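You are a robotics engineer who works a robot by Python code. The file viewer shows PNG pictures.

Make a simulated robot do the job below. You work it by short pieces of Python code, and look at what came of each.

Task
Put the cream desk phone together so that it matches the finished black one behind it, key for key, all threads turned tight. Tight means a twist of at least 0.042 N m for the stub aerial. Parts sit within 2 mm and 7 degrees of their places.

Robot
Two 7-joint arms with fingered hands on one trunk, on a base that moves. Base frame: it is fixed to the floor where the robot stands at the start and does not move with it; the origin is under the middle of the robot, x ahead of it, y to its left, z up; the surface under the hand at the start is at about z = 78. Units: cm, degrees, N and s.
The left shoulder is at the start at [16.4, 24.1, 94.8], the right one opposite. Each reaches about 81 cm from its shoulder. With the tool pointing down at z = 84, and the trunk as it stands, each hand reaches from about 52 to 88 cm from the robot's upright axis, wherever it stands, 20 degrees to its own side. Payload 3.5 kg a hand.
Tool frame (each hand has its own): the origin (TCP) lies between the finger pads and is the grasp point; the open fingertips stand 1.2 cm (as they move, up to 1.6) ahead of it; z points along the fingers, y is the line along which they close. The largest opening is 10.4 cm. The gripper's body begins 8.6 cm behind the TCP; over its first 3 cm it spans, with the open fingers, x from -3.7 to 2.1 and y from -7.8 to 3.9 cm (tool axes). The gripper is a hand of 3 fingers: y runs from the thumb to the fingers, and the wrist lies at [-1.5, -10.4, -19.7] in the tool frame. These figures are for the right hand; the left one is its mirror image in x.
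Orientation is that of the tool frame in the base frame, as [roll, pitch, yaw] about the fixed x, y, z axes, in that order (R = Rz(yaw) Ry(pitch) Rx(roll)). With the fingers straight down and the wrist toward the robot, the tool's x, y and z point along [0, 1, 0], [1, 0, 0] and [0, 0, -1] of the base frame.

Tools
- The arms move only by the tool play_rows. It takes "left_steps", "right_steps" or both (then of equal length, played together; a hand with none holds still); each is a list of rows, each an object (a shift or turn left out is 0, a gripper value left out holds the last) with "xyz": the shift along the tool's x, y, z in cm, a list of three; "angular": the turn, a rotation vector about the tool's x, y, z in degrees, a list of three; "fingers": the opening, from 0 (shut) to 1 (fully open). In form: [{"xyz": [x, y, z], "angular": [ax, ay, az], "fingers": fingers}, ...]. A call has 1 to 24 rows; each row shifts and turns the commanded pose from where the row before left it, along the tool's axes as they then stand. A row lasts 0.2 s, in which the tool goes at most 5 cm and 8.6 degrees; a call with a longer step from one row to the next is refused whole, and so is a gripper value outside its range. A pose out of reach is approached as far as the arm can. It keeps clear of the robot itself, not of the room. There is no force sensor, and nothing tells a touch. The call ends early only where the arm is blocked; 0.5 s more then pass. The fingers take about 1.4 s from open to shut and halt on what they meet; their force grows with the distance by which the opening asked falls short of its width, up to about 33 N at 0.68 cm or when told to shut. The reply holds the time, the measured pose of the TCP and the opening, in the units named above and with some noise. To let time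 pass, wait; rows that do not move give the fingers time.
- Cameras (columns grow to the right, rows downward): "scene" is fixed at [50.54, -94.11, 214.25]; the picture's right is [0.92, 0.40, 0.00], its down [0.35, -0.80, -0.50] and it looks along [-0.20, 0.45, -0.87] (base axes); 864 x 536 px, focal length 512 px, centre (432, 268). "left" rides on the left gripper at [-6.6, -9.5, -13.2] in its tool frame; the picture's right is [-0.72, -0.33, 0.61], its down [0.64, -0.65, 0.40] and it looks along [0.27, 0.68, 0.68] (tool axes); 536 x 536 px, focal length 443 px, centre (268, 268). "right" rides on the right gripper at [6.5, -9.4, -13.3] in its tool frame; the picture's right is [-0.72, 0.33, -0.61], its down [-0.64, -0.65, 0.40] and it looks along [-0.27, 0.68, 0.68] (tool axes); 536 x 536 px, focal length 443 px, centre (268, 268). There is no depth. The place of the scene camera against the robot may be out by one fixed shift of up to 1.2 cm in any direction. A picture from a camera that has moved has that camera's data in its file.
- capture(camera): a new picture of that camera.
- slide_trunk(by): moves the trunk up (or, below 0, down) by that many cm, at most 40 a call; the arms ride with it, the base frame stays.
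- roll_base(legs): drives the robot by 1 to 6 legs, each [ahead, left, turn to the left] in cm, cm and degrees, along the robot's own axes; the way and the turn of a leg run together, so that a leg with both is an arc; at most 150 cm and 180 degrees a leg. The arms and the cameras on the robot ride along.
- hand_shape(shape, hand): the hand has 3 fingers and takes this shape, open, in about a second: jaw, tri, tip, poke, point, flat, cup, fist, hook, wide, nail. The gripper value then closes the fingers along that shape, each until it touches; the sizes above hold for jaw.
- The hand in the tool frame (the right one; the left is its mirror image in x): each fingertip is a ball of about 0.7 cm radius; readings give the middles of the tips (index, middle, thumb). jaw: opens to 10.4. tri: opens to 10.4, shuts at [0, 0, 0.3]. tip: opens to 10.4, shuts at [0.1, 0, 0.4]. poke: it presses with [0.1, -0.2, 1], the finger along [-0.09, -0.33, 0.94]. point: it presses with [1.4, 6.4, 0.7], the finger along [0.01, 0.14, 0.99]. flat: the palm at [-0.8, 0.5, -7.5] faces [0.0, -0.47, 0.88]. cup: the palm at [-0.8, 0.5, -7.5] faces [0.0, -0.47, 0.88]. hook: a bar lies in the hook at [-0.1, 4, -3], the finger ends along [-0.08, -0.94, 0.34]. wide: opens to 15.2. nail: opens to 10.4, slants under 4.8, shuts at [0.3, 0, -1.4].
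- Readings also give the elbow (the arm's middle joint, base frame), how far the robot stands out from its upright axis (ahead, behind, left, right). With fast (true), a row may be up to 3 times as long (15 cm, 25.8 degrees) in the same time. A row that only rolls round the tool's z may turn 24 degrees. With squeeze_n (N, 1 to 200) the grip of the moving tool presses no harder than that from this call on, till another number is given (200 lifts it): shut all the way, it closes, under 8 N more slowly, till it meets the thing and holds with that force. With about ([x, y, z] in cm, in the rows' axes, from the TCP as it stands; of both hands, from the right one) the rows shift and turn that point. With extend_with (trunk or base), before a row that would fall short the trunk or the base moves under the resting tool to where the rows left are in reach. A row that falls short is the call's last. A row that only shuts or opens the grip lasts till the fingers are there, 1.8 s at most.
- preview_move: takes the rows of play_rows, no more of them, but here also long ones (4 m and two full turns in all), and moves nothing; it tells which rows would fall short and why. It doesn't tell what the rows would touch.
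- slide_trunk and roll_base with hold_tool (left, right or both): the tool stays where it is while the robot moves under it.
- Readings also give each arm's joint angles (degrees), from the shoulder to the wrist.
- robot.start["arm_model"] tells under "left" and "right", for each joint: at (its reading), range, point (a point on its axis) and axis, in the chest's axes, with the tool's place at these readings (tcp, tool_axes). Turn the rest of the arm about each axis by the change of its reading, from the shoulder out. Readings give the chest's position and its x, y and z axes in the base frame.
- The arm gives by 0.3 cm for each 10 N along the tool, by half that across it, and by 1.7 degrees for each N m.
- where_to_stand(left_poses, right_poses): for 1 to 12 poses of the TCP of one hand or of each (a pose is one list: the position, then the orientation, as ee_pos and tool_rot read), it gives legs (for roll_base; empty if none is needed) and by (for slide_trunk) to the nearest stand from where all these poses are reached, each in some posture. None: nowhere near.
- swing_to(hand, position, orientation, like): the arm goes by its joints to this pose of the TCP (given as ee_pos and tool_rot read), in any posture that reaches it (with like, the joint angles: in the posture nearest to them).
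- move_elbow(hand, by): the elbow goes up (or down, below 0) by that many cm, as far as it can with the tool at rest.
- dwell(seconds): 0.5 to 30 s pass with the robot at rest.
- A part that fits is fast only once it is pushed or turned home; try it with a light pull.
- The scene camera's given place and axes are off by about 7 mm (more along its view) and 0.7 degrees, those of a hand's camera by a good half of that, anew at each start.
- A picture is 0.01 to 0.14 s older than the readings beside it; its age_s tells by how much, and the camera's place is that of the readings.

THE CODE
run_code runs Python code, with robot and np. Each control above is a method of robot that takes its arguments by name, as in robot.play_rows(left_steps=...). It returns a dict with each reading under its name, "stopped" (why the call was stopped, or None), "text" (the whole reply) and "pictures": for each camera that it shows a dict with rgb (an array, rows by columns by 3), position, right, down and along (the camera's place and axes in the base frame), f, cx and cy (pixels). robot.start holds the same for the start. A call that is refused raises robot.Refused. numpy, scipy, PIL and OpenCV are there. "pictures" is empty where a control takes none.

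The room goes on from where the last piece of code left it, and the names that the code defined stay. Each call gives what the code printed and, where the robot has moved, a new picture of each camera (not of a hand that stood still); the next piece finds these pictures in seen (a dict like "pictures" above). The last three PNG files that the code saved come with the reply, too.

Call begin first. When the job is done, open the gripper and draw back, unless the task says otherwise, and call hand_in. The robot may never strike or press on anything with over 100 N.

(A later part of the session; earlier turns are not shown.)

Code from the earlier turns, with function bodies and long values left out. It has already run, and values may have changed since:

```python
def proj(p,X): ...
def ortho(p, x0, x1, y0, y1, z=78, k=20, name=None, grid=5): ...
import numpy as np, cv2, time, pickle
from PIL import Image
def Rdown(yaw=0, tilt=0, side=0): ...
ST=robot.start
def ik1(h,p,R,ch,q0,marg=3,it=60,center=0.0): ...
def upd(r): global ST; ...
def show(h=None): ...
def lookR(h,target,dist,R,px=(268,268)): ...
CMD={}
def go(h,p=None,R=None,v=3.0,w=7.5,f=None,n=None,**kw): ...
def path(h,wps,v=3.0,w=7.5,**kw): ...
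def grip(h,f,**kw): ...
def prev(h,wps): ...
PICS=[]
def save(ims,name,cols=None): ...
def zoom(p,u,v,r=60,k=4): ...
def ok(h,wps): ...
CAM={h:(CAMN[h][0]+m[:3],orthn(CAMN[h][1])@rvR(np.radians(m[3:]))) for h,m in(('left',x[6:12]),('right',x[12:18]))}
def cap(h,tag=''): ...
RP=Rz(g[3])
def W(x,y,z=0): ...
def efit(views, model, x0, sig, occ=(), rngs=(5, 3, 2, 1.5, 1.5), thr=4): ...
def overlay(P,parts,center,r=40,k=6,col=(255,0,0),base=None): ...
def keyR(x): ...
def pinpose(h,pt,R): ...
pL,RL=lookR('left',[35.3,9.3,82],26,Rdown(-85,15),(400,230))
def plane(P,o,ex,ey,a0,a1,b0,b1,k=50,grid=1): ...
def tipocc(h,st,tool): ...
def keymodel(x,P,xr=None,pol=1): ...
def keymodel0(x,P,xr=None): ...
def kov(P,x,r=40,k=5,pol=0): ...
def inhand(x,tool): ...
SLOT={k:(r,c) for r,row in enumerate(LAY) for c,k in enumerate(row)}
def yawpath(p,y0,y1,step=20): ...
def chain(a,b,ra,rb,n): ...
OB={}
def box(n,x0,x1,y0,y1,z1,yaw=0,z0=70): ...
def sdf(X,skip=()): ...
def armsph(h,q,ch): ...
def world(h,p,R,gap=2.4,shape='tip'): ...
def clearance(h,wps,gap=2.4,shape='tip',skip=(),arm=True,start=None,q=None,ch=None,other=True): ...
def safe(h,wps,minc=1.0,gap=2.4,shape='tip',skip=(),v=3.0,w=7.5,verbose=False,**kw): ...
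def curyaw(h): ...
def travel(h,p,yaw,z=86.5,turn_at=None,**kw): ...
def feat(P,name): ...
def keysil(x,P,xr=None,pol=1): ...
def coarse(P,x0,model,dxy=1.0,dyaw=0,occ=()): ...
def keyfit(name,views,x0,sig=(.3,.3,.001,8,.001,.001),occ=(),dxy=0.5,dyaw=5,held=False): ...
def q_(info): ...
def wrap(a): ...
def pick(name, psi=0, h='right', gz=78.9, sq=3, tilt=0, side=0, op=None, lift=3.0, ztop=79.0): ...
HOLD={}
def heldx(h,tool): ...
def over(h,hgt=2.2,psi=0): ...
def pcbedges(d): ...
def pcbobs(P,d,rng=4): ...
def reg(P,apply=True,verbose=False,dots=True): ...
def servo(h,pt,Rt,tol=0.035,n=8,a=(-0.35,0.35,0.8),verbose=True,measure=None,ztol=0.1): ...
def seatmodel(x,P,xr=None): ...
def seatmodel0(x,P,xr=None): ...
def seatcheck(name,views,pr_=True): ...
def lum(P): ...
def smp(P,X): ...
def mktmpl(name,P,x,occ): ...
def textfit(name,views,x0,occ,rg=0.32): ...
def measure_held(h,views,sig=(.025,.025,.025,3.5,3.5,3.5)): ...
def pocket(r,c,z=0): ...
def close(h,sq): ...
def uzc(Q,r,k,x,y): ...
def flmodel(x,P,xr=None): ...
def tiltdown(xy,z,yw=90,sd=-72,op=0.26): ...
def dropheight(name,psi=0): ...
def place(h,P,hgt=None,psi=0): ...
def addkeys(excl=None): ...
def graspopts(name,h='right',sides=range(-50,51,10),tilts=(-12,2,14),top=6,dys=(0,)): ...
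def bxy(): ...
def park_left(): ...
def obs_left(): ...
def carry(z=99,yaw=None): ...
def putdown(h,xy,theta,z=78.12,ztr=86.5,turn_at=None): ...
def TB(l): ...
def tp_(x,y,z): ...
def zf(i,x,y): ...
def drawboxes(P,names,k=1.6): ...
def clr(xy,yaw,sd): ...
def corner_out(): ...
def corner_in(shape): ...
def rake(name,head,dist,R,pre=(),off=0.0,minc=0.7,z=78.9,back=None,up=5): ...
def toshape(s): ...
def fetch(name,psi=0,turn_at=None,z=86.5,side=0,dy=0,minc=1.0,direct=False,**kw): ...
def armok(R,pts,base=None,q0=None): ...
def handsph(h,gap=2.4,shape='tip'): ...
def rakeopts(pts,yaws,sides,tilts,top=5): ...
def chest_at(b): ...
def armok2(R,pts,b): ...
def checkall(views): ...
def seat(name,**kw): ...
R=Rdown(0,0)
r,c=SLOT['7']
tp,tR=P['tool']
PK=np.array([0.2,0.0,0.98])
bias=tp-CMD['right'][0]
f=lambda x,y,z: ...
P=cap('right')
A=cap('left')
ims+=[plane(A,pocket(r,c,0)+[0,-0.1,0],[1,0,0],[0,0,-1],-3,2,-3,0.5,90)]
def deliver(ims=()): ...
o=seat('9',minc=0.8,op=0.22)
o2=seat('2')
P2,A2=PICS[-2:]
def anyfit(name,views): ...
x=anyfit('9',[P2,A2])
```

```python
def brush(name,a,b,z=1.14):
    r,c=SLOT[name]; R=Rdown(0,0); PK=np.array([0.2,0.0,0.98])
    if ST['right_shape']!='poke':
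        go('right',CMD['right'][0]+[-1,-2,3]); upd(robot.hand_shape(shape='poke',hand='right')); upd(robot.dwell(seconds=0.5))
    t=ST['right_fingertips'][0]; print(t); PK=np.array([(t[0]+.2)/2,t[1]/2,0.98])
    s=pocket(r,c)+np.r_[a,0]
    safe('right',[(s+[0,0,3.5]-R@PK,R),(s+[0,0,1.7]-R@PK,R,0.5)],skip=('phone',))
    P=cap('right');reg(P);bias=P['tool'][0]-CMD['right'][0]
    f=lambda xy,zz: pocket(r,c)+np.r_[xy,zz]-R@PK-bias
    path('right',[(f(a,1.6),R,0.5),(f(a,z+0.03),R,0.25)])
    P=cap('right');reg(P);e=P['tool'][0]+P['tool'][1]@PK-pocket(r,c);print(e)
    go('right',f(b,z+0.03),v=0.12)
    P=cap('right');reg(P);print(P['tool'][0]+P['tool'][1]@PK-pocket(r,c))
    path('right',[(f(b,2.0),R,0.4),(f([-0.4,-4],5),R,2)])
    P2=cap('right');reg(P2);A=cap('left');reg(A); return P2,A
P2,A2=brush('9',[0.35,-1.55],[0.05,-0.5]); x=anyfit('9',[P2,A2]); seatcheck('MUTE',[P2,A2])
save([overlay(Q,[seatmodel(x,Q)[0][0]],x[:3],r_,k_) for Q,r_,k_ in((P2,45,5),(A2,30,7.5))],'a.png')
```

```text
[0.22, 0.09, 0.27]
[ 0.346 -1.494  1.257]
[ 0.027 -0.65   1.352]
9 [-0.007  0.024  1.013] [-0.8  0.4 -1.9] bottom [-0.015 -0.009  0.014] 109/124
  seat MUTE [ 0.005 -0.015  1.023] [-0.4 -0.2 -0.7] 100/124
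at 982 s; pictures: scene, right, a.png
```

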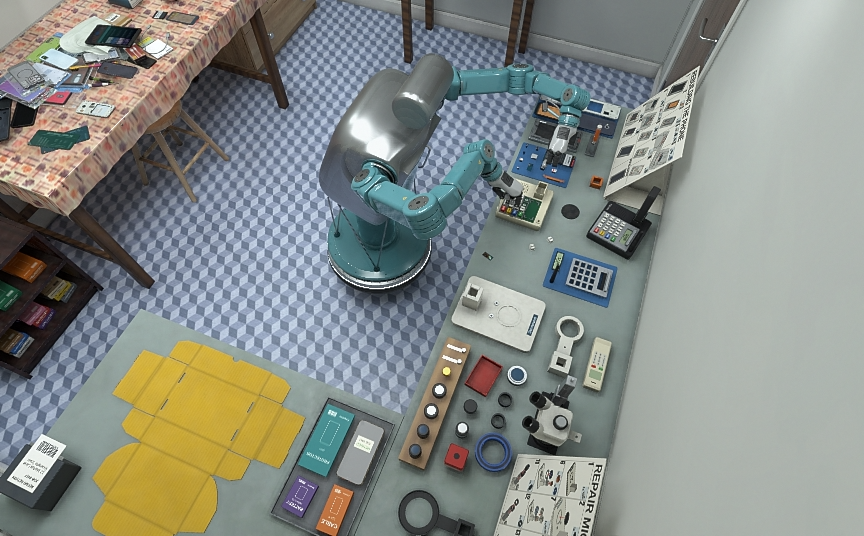

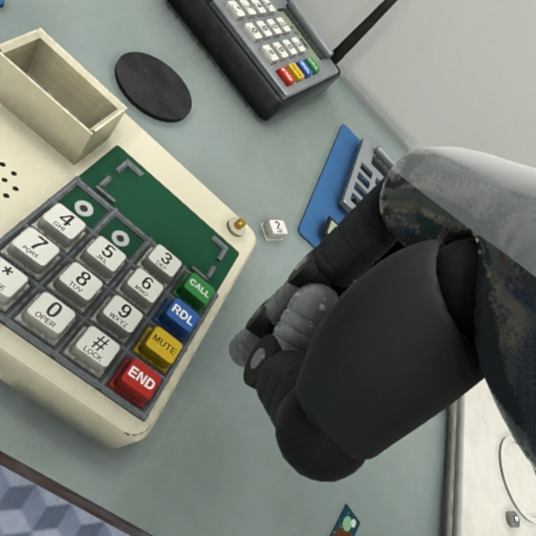

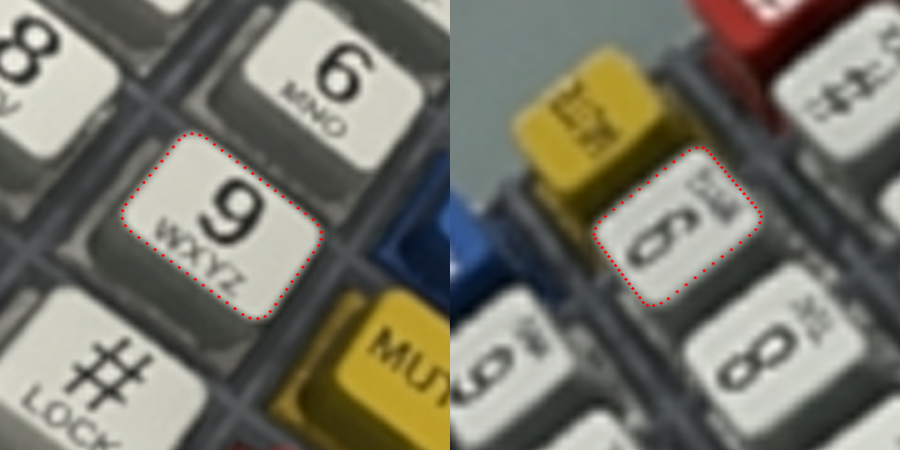

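```python
safe('right',[([36,-2,88],None)]); upd(robot.hand_shape(shape='tip',hand='right')); grip('right',0.24)
o=seat('2'); save(o,'a.png'); o2=seat('1'); save(o+o2,'a.png',4)
```

```text
clear [(2.44, 'table', 10), (3.44, 'phone', 0), (3.71, 'k1', 1), (4.68, 'lcd', 0)]
  at grasp [(2.21, 'k1', 2), (3.34, 'phone', 2), (4.27, 'lcd', 0)]
2 hover [49.804  2.422 46.723] 47/66
  at key [-0.064  0.084 -0.038] 47.0 54/91
  close [(1.4, 0.73, 2.39), (1.9, 0.72, 2.39)]
  gap 0.71 [[0.08, 1.0, 0.34], [-0.91, -0.36, -5.07], [-0.07, -1.35, 0.24]]
  reg (35, 0, 38, [0.06, -0.01, 0.03], 0.27) (45, 1, 31, [-0.0, -0.04, 0.02], 0.23)
  held [ 0.245 -0.24   1.265] shift [-0.07  0.05  0.01] text-edge [0.02 0.01 0.02] [0.8, 0.74] rot [2.6 0.9 0.6] 87/123
  drop 1.1
  servo [[-0.06, -0.01, 0.07], [-0.04, 0.08, -0.01], [-0.08, 0.04, -0.03], [0.03, 0.05, -0.09], [-0.04, -0.04, -0.02]] (30, 0, 38, [0.13, -0.03, 0.04], 0.26)
  held [ 0.238 -0.274  1.252] shift [0.   0.01 0.01] text-edge [ 0.03  0.01 -0.02] [0.82, 0.76] rot [ 1.9  3.  -0.3] 86/120
  bottom [0.008 0.044 1.131] [-1.3  2.1 -0.5]
  seat 2 [ 0.017 -0.015  1.013] [-0.8  0.1 -1.8] 115/124
clear [(2.44, 'table', 10), (4.83, 'phone', 11), (5.54, 'lcd', 11), (6.83, 'cradle', 10)]
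  at grasp [(4.34, 'phone', 14), (4.83, 'lcd', 11), (8.08, 'aerial', 25)]
1 hover [45.363 -2.572 31.918] 56/73
  at key [ 0.004 -0.016 -0.054] 32.4 53/86
  close [(1.5, 0.67, 2.43), (2.0, 0.63, 2.43)]
  gap 0.6 [[0.03, 1.24, 0.4], [-0.92, -0.26, -5.26], [0.03, -1.16, 0.32]]
  reg (45, 0, 30, [0.08, -0.07, -0.0], 0.24) (45, 0, 22, [0.03, -0.04, 0.02], 0.27)
  held [ 0.107 -0.045  1.312] shift [-0.02  0.03 -0.02] text-edge [ 0.04  0.01 -0.02] [0.68, 0.74] rot [ 2.5  3.2 -0.2] 77/113
  drop 1.11
  servo [[-0.0, -0.02, -0.06]] (45, 0, 24, [0.11, 0.02, 0.03], 0.34)
  held [ 0.121 -0.067  1.303] shift [0.   0.01 0.01] text-edge [0.01 0.03 0.  ] [0.66, 0.75] rot [ 2.8  4.5 -1.3] 85/105
  bottom [-0.023  0.042  1.181] [-1.4  1.4  0.7]
  seat 1 [-0.014 -0.013  1.018] [-0.8 -0.3 -1.7] 116/124
at 1023 s; pictures: scene, right, a.png
```

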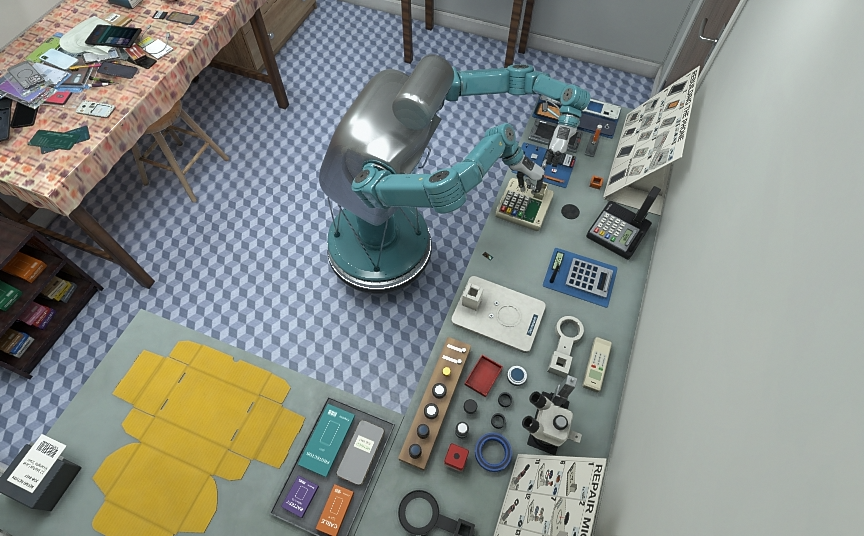

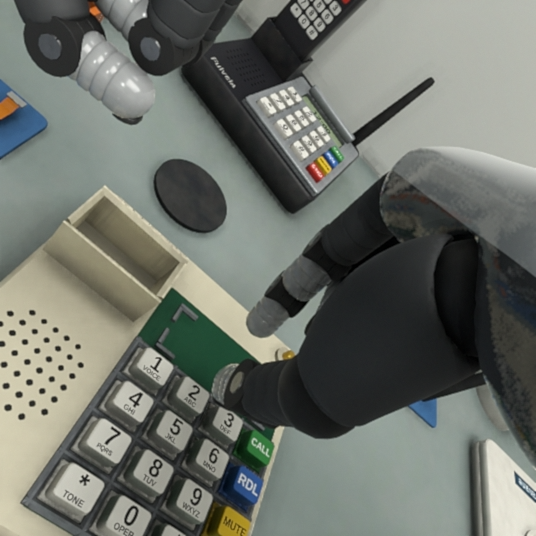

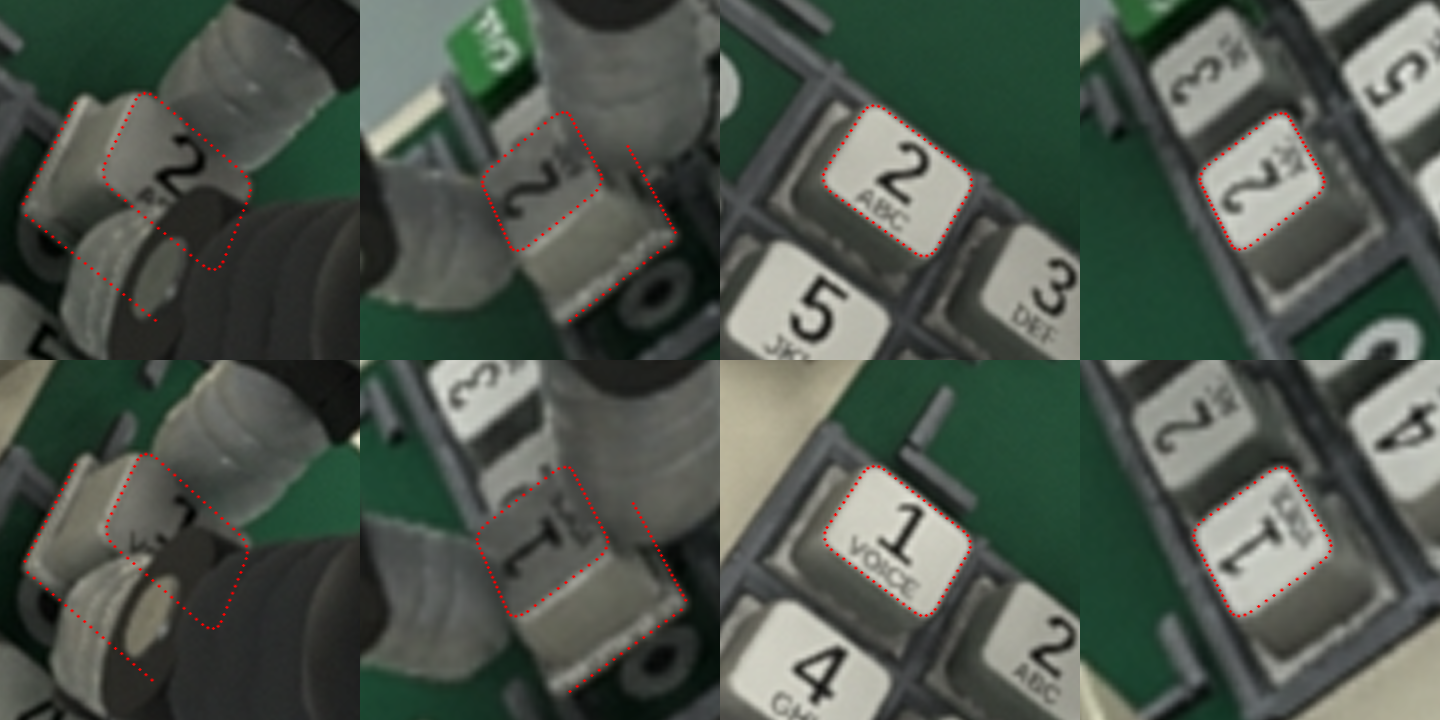

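```python
import inspect
for i in list(range(0,40))+[205,206]:
    P=PICS[i]; print(i,P['cam'],P.get('tag'),np.round(P['position'],1),np.round(P['along'],2))
print(len(PICS))
save([PICS[i]['rgb'] for i in (32,33,34,35)],'a.png',2)
save([PICS[i]['rgb'] for i in (205,206)],'b.png',2)
Image.fromarray(seen['scene']['rgb']).save('c.png')
```

```text
0 left phone [ 34.8   9.8 110.3] [ 0.25  0.27 -0.93]
1 left phone [ 20.7   8.8 103.9] [ 0.69  0.28 -0.67]
2 left phone [ 31.5  11.7 108.2] [ 0.49 -0.01 -0.87]
3 left phone [ 28.4  22.6 107.3] [ 0.52 -0.34 -0.78]
4 left phone [ 31.5   6.9 106.3] [ 0.36  0.35 -0.87]
5 left phone [ 29.    7.8 108.2] [ 0.18  0.39 -0.9 ]
6 left phone [ 10.6   4.6 106. ] [ 0.51  0.5  -0.7 ]
7 left phone [ 28.    9.5 107. ] [ 0.41  0.27 -0.87]
8 left phone [ 17.6   9.2 105.6] [ 0.82  0.13 -0.55]
9 left phone [ 36.9   2.6 120.3] [ 0.4   0.14 -0.9 ]
10 left phone [ 24.2  24.  114.5] [ 0.28  0.01 -0.96]
11 right phone [ 33.2  11.1 111.3] [ 0.24 -0.27 -0.93]
12 right phone [ 19.3  11.9 104.8] [ 0.68 -0.27 -0.68]
13 right phone [ 30.4   8.7 108. ] [ 0.49  0.02 -0.87]
14 right phone [ 28.5  -2.6 106.7] [ 0.51  0.35 -0.79]
15 right phone [ 31.1  12.9 107. ] [ 0.36 -0.33 -0.87]
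16 right phone [ 28.7  11.8 107.7] [ 0.22 -0.36 -0.91]
17 right phone [ 17.7  10.9 104.8] [ 0.83 -0.13 -0.55]
18 right phone [ 24.   -4.1 114. ] [ 0.28 -0.   -0.96]
19 right phone [ 32.8   2.2 107.3] [ 0.35  0.43 -0.83]
20 left tip [ 39.3  14.2 103.4] [ 0.27 -0.93 -0.24]
21 right tip [ 28.6   1.2 106.1] [ 0.68 -0.27 -0.68]
22 left tip [ 39.3  14.2 103.4] [ 0.27 -0.93 -0.24]
23 right tip [ 28.6   1.2 106.1] [ 0.68 -0.27 -0.68]
24 left nail [ 39.3  14.2 103.4] [ 0.27 -0.93 -0.24]
25 right nail [ 28.6   1.2 106.1] [ 0.68 -0.27 -0.68]
26 left nail [ 39.3  14.2 103.4] [ 0.27 -0.93 -0.24]
27 right nail [ 28.6   1.2 106.1] [ 0.68 -0.27 -0.68]
28 right key5 [ 33.7  -0.7 100.2] [ 0.33 -0.27 -0.91]
29 right key5 [21.4 -0.1 92.9] [ 0.87 -0.27 -0.4 ]
30 right key5 [ 29.8 -10.6  97.4] [ 0.57  0.46 -0.68]
31 right key5 [27.6  4.9 97.6] [ 0.46 -0.57 -0.68]
32 right mat [ 54.3  -4.9 110.7] [ 0.28 -0.32 -0.91]
33 right mat [ 38.9  -4.8 101.4] [ 0.79 -0.26 -0.55]
34 right mat [ 52.  -16.9 108.1] [ 0.56  0.26 -0.79]
35 right mat [ 61.5 -24.1 103.4] [ 0.26  0.69 -0.68]
36 right far [ 56.8 -35.  120.4] [ 0.33 -0.44 -0.83]
37 right far [ 58.5 -46.5 121.5] [ 0.41 -0.27 -0.87]
38 right far [ 59.1 -37.8 121. ] [ 0.16 -0.53 -0.83]
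39 right  [28.8  7.  94.7] [ 0.61 -0.41 -0.68]
205 right black [ 56.2  11.5 106.5] [ 0.53 -0.26 -0.81]
206 right black [44.5  9.2 97.3] [ 0.87 -0.26 -0.41]
391
at 1023 s; pictures: a.png, b.png, c.png
```

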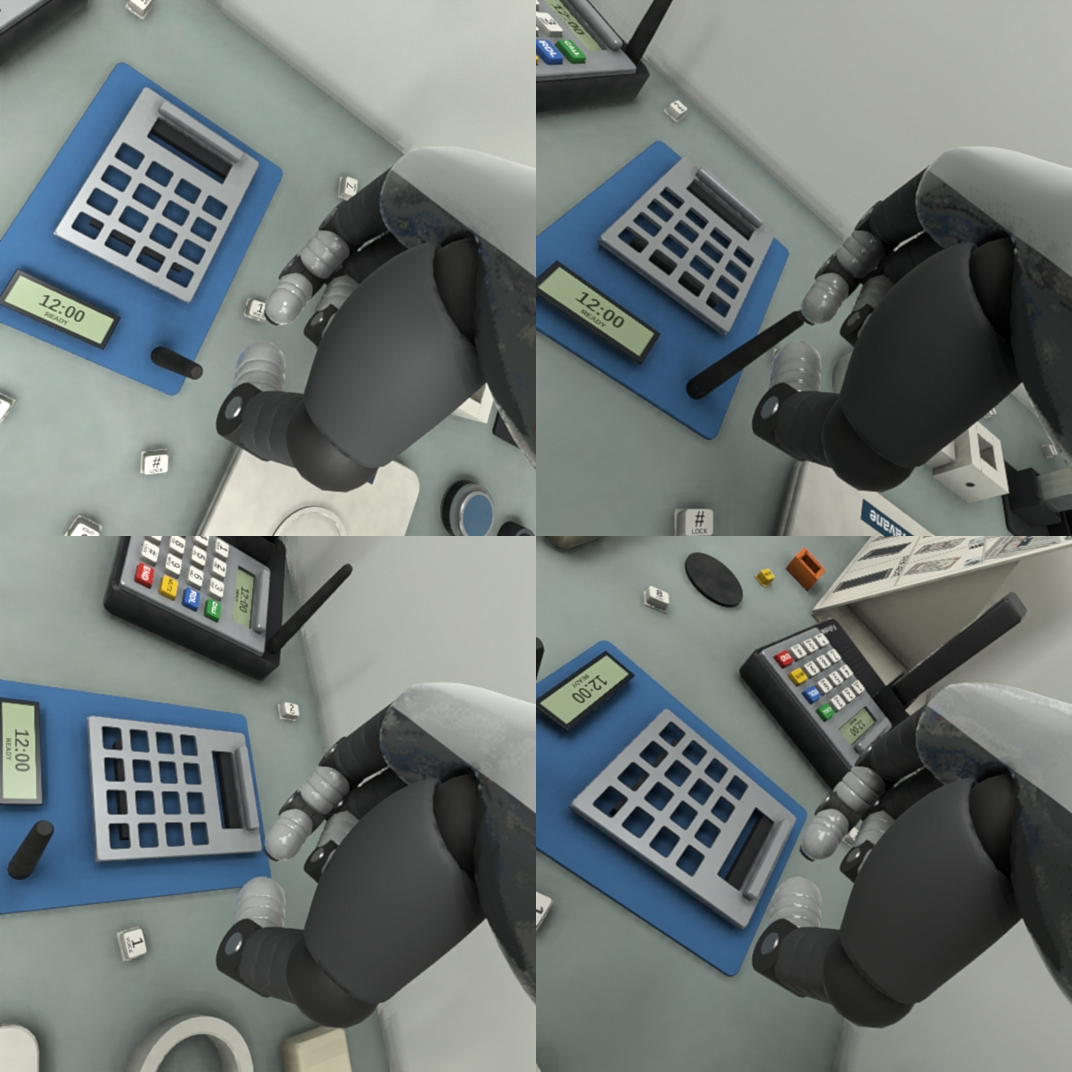

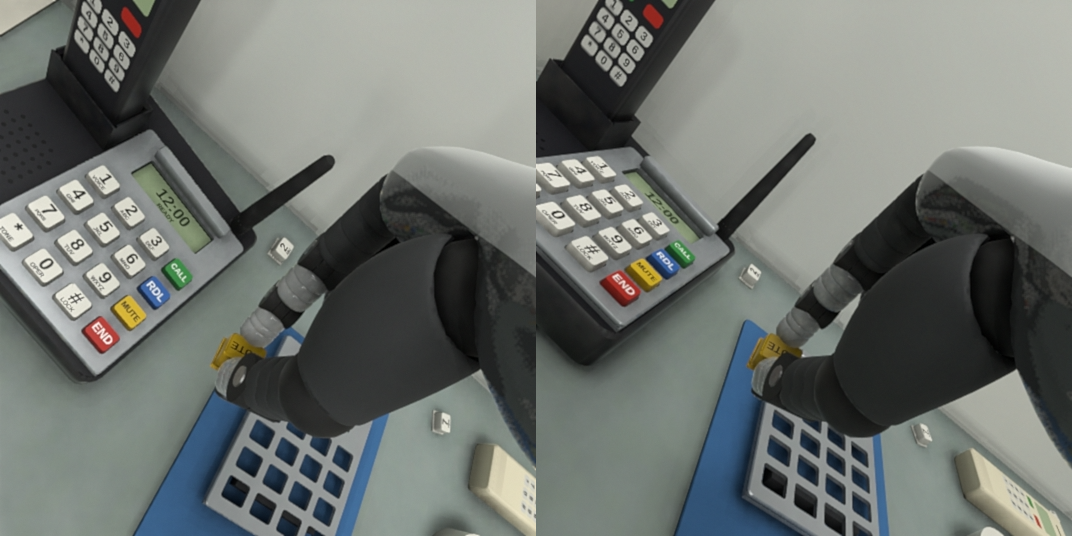

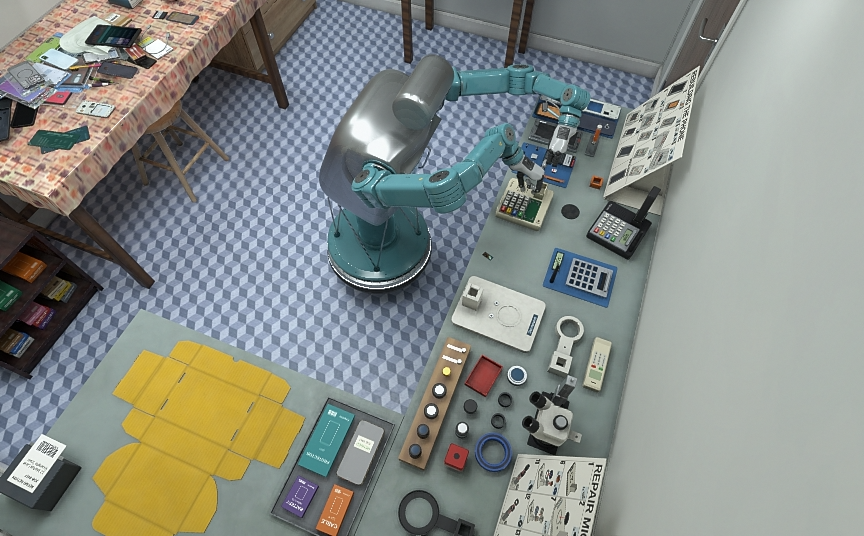

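```python
ims=[ortho(PICS[i],38,47,3,16,81.08,k=40,grid=1) for i in (0,2,11,13,15,19)]
save(ims,'a.png',2)
ims=[]
for i in (1,3,8,12,14,17):
    u,v=proj(PICS[i],np.array([41.5,9.2,81.2])); ims.append(zoom(PICS[i],u,v,90,3))
save(ims,'b.png',3)
print(seen.keys()); show()
```

```text
dict_keys(['scene', 'right', 'left'])
left [42.0, 21.95, 88.39] [165.0, 0.0, 5.1] gap 0.01 q [109.2, 36.1, -61.4, 80.5, 115.5, -74.8, -40.8] elb [20.93, 51.76, 93.51]
right [38.14, 11.37, 87.74] [176.9, 2.1, 90.1] gap 1.4 q [148.2, 14.0, -103.7, 103.5, 80.6, -78.6, 90.0] elb [20.67, -16.15, 110.64]
at 1023 s; pictures: a.png, b.png
```

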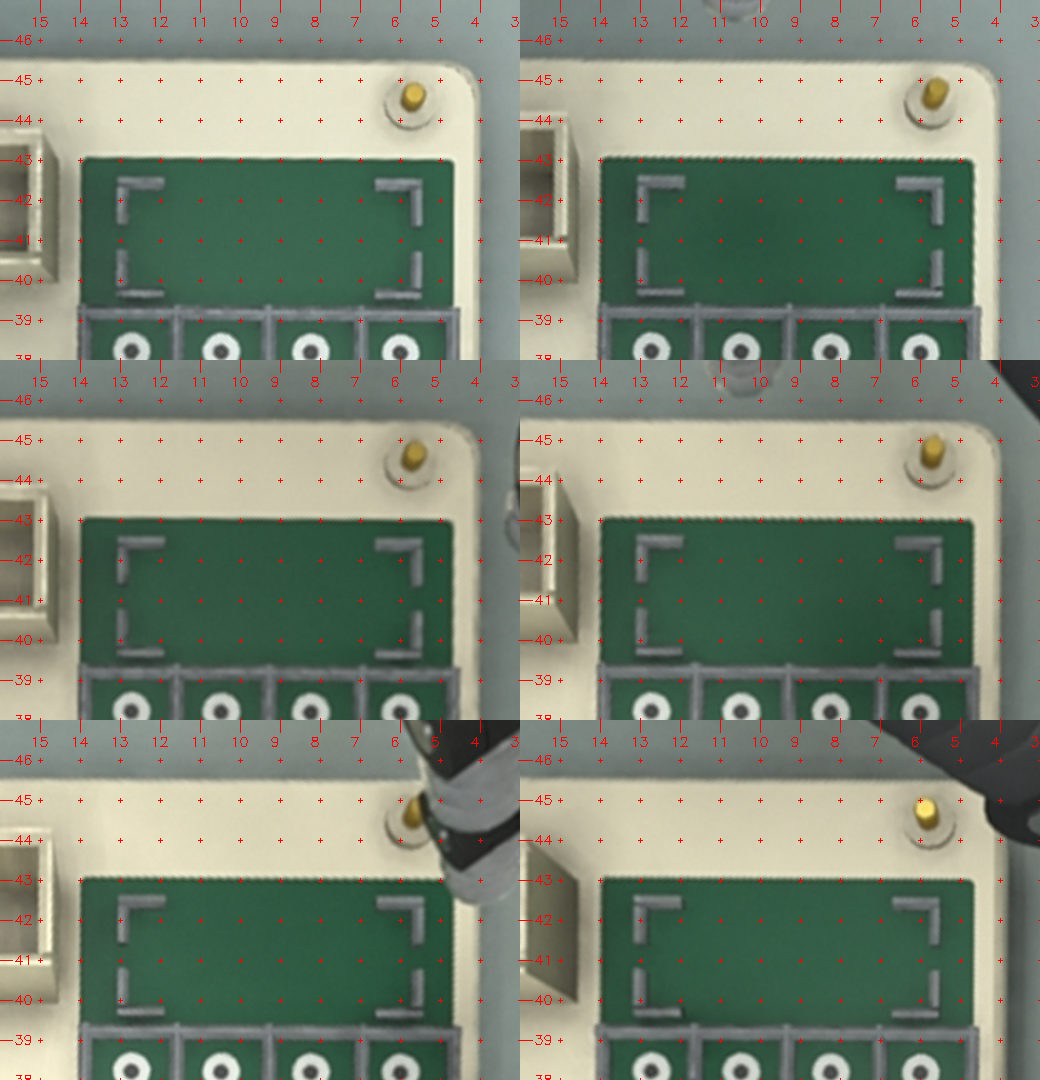

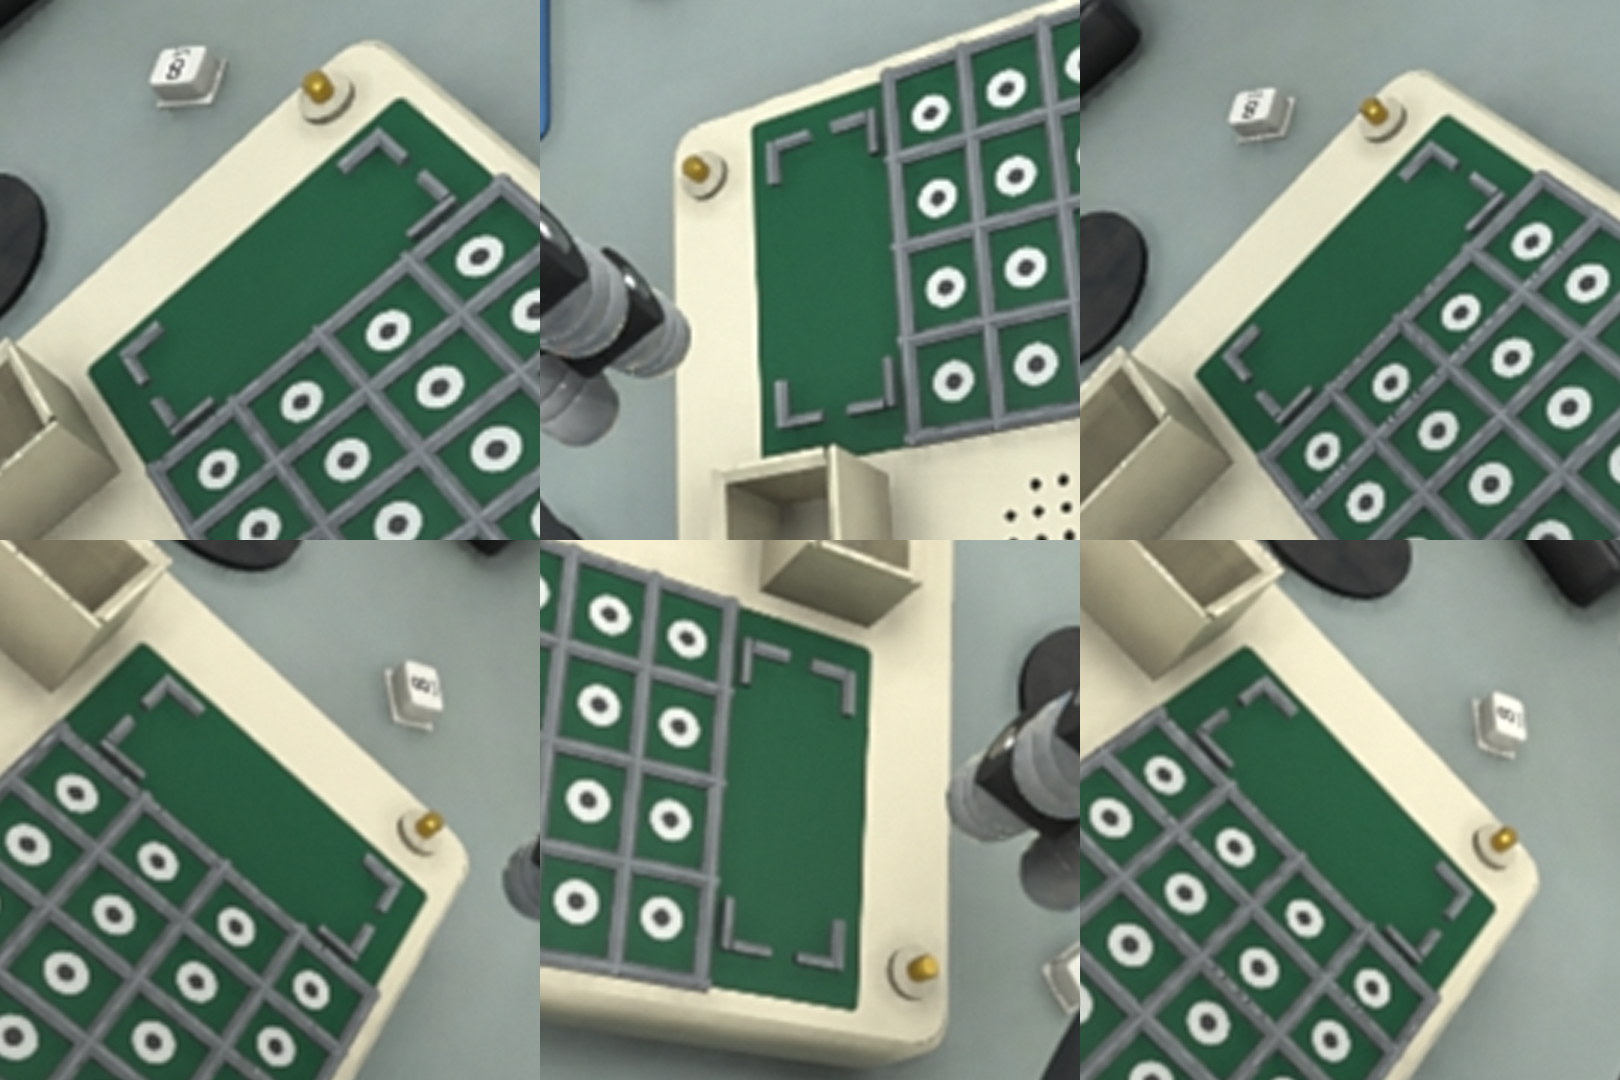

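```python
from scipy.optimize import minimize, least_squares
def silh(P,boxes,u0,v0,w,h,ss=6):
    m=np.zeros((h*ss,w*ss),np.uint8)
    for B in boxes:
        uv=(proj(P,B)-[u0,v0])*ss-0.5
        hull=cv2.convexHull(np.round(uv*16).astype(np.int32))
        cv2.fillConvexPoly(m,hull,255,cv2.LINE_8,4)
    return cv2.GaussianBlur(cv2.resize(m.astype(np.float32)/255,(w,h),interpolation=cv2.INTER_AREA),(0,0),0.8)
def pbox(x0,x1,y0,y1,z0,z1): return np.array([W(x,y,z) for x in(x0,x1) for y in(y0,y1) for z in(z0,z1)])
def brk(x):
    cx,cy,hx,hy,t,h,la,lb=x;B=[]
    for sx in(-1,1):
        for sy in(-1,1):
            B.append(pbox(cx+sx*hx,cx+sx*(hx+t),cy+sy*(hy+t),cy+sy*(hy-la),0,h))
            B.append(pbox(cx+sx*(hx+t),cx+sx*(hx-lb),cy+sy*hy,cy+sy*(hy+t),0,h))
    return B
D=[]
for i in (0,2,4,5,7,10,11,13,15,16,18,19,3,14):
    P=PICS[i]; poly=proj(P,np.array([W(4.2,-4.3,0.1),W(7.45,-4.3,0),W(7.45,4.3,0),W(4.2,4.3,0.1)]))
    u0,v0=np.floor(poly.min(0)).astype(int)-2;u1,v1=np.ceil(poly.max(0)).astype(int)+2
    im=P['rgb'][v0:v1,u0:u1].astype(np.float32); M=np.zeros(im.shape[:2],np.uint8); cv2.fillConvexPoly(M,np.round(poly-[u0,v0]).astype(np.int32),1)
    g=(im[...,1]-im[...,0])/(im[...,1]+1); gm=np.median(g[M>0]); a=np.clip((gm-g)/(gm-0.04),0,1)
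    D.append((P,u0,v0,u1-u0,v1-v0,a,M>0))
def res(x): 
    B=brk(x);return np.concatenate([(silh(P,B,u0,v0,w,h)-a)[M] for P,u0,v0,w,h,a,M in D])
x0=np.array([5.58,-0.07,1.25,3.55,0.2,0.25,0.9,0.9])
def gn(res,x,step,it=8):
    x=np.array(x,float)
    for k in range(it):
        r=res(x);J=np.stack([(res(x+np.eye(len(x))[j]*step[j])-res(x-np.eye(len(x))[j]*step[j]))/(2*step[j]) for j in range(len(x))],1)
        dx=np.linalg.lstsq(J,-r,rcond=None)[0];x+=dx
        if np.abs(dx/step).max()<0.1:break
    return x,np.sqrt(np.mean(res(x)**2))
xb,rms=gn(res,x0,np.full(8,0.02));print(xb.round(3),rms, W(xb[0],xb[1],0))
ims=[plane(PICS[i],W(0,0,xb[5]),-RP[:,1],-RP[:,0],-5,5,-7.8,-3.6,k=90,grid=0.5) for i in (0,11,19)]
save(ims,'a.png',1)
```

```text
[ 5.577 -0.064  1.243  3.531  0.261  0.271  0.903  0.911] 0.057365537 [40.997  9.273 81.082]
at 1023 s; pictures: a.png
```

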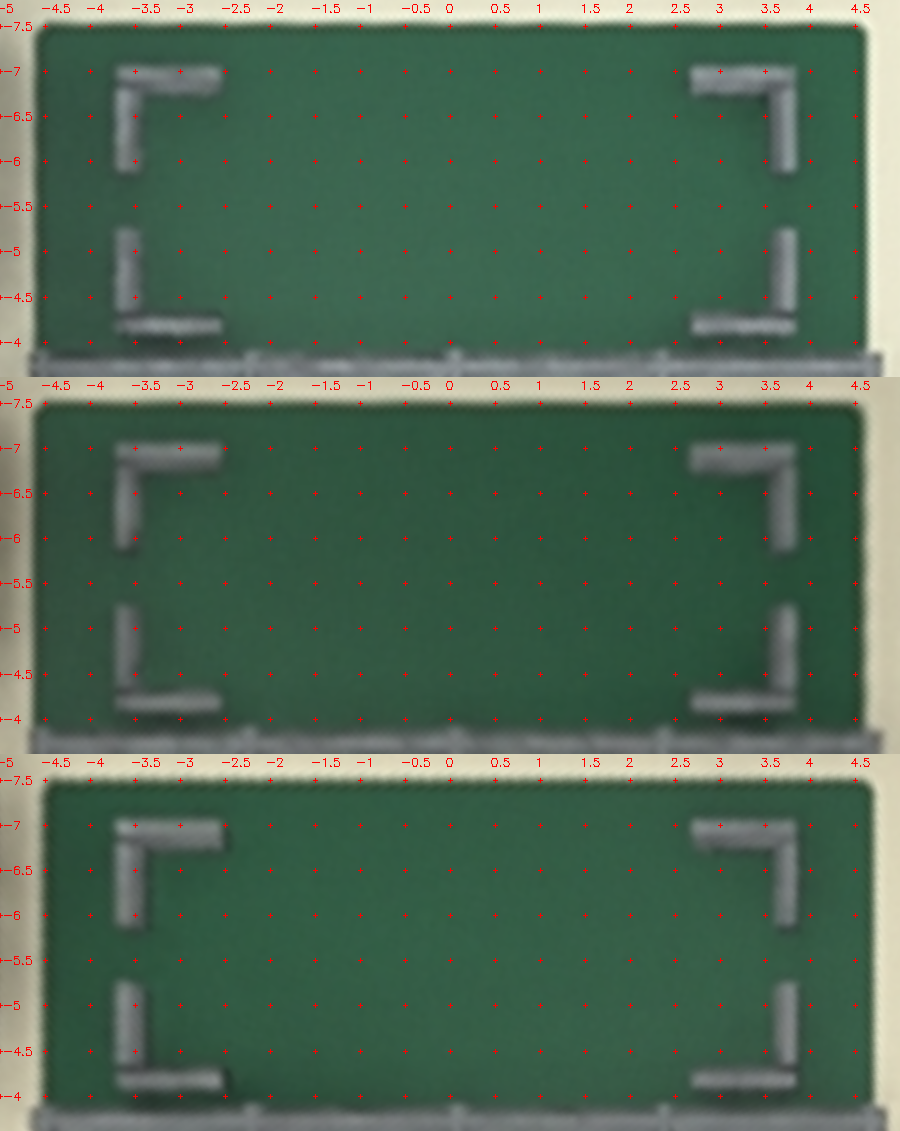

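```python
for k,v in OB.items(): print(k,v)
print(CMD['right'],ST['robot x, y, heading'])
print(CAM)
L0=np.array([54.4,-4.65,79.0])
for R,d in [(Rdown(0,10,0),20),(Rdown(0,-20,0),21),(Rdown(90,0,0),20),(Rdown(90,-20,0),20),(Rdown(45,0,-30),20)]:
    p=lookR('right',L0,d,R,(130,250)); print(np.round(p,1), np.round(p+R@CAM['right'][0],1))
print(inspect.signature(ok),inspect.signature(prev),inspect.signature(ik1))
```

```text
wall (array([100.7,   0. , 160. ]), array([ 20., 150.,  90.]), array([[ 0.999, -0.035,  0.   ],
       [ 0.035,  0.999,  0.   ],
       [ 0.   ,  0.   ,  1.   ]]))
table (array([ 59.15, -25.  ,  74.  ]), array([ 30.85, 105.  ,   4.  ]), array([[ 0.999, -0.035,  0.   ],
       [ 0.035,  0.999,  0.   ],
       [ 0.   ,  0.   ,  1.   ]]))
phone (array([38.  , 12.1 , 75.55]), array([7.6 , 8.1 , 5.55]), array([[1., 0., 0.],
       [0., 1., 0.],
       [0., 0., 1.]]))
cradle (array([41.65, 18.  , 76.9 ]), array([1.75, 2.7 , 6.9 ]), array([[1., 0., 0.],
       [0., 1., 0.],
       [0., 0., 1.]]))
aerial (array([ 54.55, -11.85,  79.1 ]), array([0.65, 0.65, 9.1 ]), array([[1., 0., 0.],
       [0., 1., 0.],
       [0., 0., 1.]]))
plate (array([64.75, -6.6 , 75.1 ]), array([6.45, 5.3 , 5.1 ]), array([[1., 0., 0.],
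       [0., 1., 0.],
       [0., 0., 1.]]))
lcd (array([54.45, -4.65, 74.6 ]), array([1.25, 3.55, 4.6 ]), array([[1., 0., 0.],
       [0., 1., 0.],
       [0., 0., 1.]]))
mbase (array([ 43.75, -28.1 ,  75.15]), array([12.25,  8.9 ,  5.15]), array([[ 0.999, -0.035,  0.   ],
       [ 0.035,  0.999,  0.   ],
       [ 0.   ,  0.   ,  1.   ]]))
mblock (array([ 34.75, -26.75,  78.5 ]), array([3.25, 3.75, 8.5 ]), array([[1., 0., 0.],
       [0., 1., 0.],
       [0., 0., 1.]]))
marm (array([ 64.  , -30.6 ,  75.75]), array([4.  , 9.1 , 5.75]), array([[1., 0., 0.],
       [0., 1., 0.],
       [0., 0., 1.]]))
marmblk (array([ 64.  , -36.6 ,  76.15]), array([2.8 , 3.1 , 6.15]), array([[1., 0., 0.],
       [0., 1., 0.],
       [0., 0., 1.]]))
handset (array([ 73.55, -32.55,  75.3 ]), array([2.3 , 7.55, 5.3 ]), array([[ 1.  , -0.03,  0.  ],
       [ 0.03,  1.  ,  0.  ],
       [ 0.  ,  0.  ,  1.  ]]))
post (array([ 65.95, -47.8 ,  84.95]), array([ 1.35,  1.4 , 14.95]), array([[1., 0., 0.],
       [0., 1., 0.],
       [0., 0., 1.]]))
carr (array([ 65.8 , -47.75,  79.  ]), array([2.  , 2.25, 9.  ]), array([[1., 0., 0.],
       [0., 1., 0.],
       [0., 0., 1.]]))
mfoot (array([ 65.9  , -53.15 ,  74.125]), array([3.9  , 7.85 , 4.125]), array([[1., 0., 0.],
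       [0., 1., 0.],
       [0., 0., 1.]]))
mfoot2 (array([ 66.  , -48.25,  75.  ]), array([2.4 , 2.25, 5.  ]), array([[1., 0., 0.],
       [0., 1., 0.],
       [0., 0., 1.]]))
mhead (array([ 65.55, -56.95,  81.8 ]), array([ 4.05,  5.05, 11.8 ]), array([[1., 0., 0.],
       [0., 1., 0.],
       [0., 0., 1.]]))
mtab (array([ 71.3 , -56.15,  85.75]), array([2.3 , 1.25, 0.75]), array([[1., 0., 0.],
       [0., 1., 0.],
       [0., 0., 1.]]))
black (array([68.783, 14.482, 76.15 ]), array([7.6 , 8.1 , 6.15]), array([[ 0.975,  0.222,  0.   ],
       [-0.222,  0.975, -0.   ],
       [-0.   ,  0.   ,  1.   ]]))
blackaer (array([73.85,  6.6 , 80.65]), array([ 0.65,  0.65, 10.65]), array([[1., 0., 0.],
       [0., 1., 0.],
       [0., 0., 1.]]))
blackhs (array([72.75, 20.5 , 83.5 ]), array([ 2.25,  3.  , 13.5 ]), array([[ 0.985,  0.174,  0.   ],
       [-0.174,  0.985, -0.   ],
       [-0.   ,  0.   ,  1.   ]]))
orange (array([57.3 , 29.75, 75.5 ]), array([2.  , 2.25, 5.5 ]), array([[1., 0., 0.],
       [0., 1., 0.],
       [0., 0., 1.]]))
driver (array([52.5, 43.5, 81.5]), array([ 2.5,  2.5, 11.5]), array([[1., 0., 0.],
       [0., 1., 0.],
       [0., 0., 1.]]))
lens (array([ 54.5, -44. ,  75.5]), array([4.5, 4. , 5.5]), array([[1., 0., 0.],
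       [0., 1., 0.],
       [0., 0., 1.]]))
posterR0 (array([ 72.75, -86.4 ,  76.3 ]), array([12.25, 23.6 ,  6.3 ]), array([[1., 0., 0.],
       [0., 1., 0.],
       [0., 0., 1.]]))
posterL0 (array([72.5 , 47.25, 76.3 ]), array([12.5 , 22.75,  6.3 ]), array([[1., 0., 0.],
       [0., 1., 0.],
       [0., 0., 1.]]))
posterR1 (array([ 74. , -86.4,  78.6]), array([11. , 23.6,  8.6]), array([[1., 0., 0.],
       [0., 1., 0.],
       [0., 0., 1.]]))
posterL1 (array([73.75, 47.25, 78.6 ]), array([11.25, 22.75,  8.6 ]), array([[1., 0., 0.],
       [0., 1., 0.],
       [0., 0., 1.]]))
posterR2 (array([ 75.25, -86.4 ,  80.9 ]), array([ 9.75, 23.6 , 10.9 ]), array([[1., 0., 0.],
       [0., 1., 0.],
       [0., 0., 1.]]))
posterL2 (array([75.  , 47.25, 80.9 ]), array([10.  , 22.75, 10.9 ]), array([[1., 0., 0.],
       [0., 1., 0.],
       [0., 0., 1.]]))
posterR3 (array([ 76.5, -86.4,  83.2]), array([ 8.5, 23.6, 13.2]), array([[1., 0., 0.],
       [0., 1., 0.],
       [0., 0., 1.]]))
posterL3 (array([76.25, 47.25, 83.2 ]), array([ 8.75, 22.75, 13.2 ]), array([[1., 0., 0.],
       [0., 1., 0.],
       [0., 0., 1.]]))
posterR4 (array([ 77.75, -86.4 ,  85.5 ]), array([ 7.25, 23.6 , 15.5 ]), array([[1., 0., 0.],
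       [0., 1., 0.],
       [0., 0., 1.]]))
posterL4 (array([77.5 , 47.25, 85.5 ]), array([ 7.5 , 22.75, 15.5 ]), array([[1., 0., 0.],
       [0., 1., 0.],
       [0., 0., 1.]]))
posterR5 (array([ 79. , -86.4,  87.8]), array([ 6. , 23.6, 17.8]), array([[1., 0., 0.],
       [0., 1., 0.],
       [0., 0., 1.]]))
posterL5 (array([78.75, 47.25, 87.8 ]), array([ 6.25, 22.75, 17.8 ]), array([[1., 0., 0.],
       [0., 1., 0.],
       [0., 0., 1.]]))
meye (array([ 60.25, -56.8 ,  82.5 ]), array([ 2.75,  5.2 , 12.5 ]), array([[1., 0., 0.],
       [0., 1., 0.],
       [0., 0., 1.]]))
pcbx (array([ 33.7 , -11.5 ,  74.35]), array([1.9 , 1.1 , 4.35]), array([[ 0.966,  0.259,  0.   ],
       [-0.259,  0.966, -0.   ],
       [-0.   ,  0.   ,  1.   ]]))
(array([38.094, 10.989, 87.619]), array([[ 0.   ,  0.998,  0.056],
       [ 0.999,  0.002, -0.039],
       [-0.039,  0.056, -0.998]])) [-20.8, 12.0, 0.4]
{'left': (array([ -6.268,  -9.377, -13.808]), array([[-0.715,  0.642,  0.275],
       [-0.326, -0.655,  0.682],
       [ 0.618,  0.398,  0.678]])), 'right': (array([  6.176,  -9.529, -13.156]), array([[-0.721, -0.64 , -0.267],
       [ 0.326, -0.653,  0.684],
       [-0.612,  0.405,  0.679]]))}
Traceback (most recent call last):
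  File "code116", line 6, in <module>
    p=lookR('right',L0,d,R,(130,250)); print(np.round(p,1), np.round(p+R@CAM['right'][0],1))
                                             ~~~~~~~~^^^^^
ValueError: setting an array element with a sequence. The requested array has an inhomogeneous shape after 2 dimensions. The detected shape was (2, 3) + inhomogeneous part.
at 1023 s; pictures: none, as the robot has not moved
```

```python
L0=np.array([54.4,-4.65,79.0])
box('keys',31.7,39.3,4.7,14.0,82.1)
def cand(h,target,R,d,px=(130,250),gap=2.4,shape='tip',skip=()):
    p,R=lookR(h,target,d,R,px); c=p+R@CAM[h][0]; v=(target-c)/np.linalg.norm(target-c)
    cl=clearance(h,[(p,R)],start=(p,R),gap=gap,shape=shape,skip=skip,arm=False)
    return p,R,c,np.degrees(np.arctan2(v[1],v[0])),np.degrees(np.arcsin(-v[2])),cl
for a in [(0,10,0),(0,-20,0),(0,30,0),(0,50,0),(-30,30,0),(0,0,20),(0,0,-20),(90,0,0),(90,20,0),(90,40,0),(45,0,-30),(60,0,-50),(90,0,-70)]:
    p,R,c,az,el,cl=cand('right',L0,Rdown(*a),22); print(a,p.round(1),c.round(1),round(az),round(el),cl)
```

```text
(0, 10, 0) [ 50.4 -10.7  83.1] [38.7 -4.5 94.4] -1 45 [(0.25, 'aerial', 14), (3.79, 'table', 0), (3.97, 'lcd', 10), (6.0, 'plate', 10)]
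(0, -20, 0) [ 53.  -10.7  84.6] [ 48.5  -4.5 100.2] -2 75 [(-1.26, 'aerial', 23), (4.12, 'plate', 11), (4.33, 'lcd', 10), (4.94, 'table', 10)]
(0, 30, 0) [ 49.2 -10.7  81.5] [34.4 -4.5 88.2] 0 25 [(1.56, 'table', 0), (2.04, 'aerial', 11), (3.68, 'lcd', 10), (6.87, 'plate', 10)]
(0, 50, 0) [ 48.7 -10.7  79.6] [32.5 -4.5 80.8] 0 5 [(-0.84, 'table', 0), (1.49, 'pcbx', 33), (3.14, 'aerial', 10), (3.5, 'lcd', 10)]
(-30, 30, 0) [46.9 -7.3 81.5] [37.1  5.5 88.2] -30 25 [(1.56, 'table', 0), (4.31, 'keys', 35), (4.86, 'lcd', 10), (5.31, 'aerial', 11)]
(0, 0, 20) [ 51.2 -11.9  81.4] [ 41.6 -10.6  95.9] 25 50 [(-1.01, 'aerial', 13), (2.43, 'table', 0), (3.32, 'lcd', 10), (4.09, 'plate', 11)]
(0, 0, -20) [51.2 -8.7 85.5] [41.6  1.6 95.8] -26 50 [(1.6, 'aerial', 19), (5.31, 'lcd', 10), (6.49, 'table', 10), (6.56, 'plate', 10)]
(90, 0, 0) [60.4 -7.9 83.8] [ 54.2 -17.4  96.9] 89 55 [(2.53, 'plate', 10), (3.81, 'aerial', 7), (4.73, 'table', 10), (5.56, 'lcd', 10)]
(90, 20, 0) [60.4 -9.3 82.4] [ 54.2 -22.8  91.5] 89 35 [(0.51, 'plate', 0), (2.71, 'table', 0), (3.9, 'aerial', 29), (5.08, 'lcd', 10)]
(90, 40, 0) [ 60.4 -10.2  80.6] [ 54.2 -26.   84.5] 90 15 [(-1.15, 'plate', 0), (0.36, 'table', 0), (2.09, 'marm', 8), (2.25, 'mbase', 35)]
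(45, 0, -30) [54.1 -8.9 86.1] [38.9 -7.2 94.5] 9 45 [(0.57, 'aerial', 0), (5.57, 'plate', 10), (5.89, 'lcd', 10), (7.09, 'table', 10)]
(60, 0, -50) [53.  -7.6 86.7] [36.  -8.8 90.4] 13 31 [(1.78, 'aerial', 0), (6.47, 'lcd', 10), (6.79, 'plate', 10), (7.67, 'table', 10)]
(90, 0, -70) [52.  -7.9 86.3] [ 37.5 -17.4  85. ] 37 16 [(1.41, 'aerial', 0), (2.24, 'mbase', 35), (2.42, 'mblock', 35), (4.39, 'table', 35)]
at 1023 s; pictures: none, as the robot has not moved
```

```python
for a in [(-30,30,0),(-45,10,0),(-60,-15,0),(-20,38,0),(-70,25,0),(-90,10,0),(-90,35,0),(-45,-25,0)]:
    p,R,c,az,el,cl=cand('right',L0,Rdown(*a),23); print(a,p.round(1),c.round(1),round(az),round(el),cl)
safe('left',[([42,26,97],RL)])
safe('right',[([38,10,92],Rdown(0,0,0))],verbose=True)
```

```text
(-30, 30, 0) [46.1 -6.8 81.9] [36.4  6.  88.6] -31 25 [(1.97, 'table', 0), (4.72, 'keys', 35), (5.72, 'phone', 35), (5.74, 'lcd', 10)]
(-45, 10, 0) [46.8 -5.5 83.8] [42.9  7.1 95.1] -46 45 [(4.49, 'table', 0), (5.32, 'aerial', 14), (6.09, 'lcd', 10), (7.1, 'phone', 2)]
(-60, -15, 0) [48.1 -5.7 85.4] [ 50.5   2.4 100.6] -61 70 [(2.89, 'aerial', 16), (5.88, 'table', 10), (6.1, 'lcd', 10), (8.57, 'phone', 0)]
(-20, 38, 0) [46.3 -8.1 81.1] [33.7  3.1 85.6] -20 17 [(0.89, 'table', 0), (1.56, 'keys', 35), (2.53, 'phone', 35), (5.27, 'lcd', 10)]
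(-70, 25, 0) [46.8 -1.2 82.5] [47.7 14.2 90.4] -71 30 [(0.19, 'otherarm', 34), (1.47, 'phone', 2), (2.64, 'table', 0), (5.3, 'keys', 5)]
(-90, 10, 0) [48.4  0.1 83.8] [54.6 11.7 95.1] -91 45 [(3.31, 'phone', 0), (3.46, 'otherarm', 34), (4.49, 'table', 0), (5.89, 'lcd', 10)]
(-90, 35, 0) [48.4  1.7 81.4] [54.6 17.  86.7] -90 20 [(-2.04, 'otherarm', 34), (1.3, 'table', 0), (1.71, 'phone', 2), (3.2, 'cradle', 33)]
(-45, -25, 0) [49.4 -8.1 85.7] [ 51.6  -1.6 101.6] -48 80 [(-0.24, 'aerial', 16), (5.37, 'lcd', 10), (5.88, 'table', 10), (7.75, 'plate', 13)]
clear [(5.89, 'keys', 0), (6.06, 'cradle', 10), (6.89, 'phone', 0), (9.83, 'otherarm', 29)]
at 1025 s; pictures: scene, right, left
```

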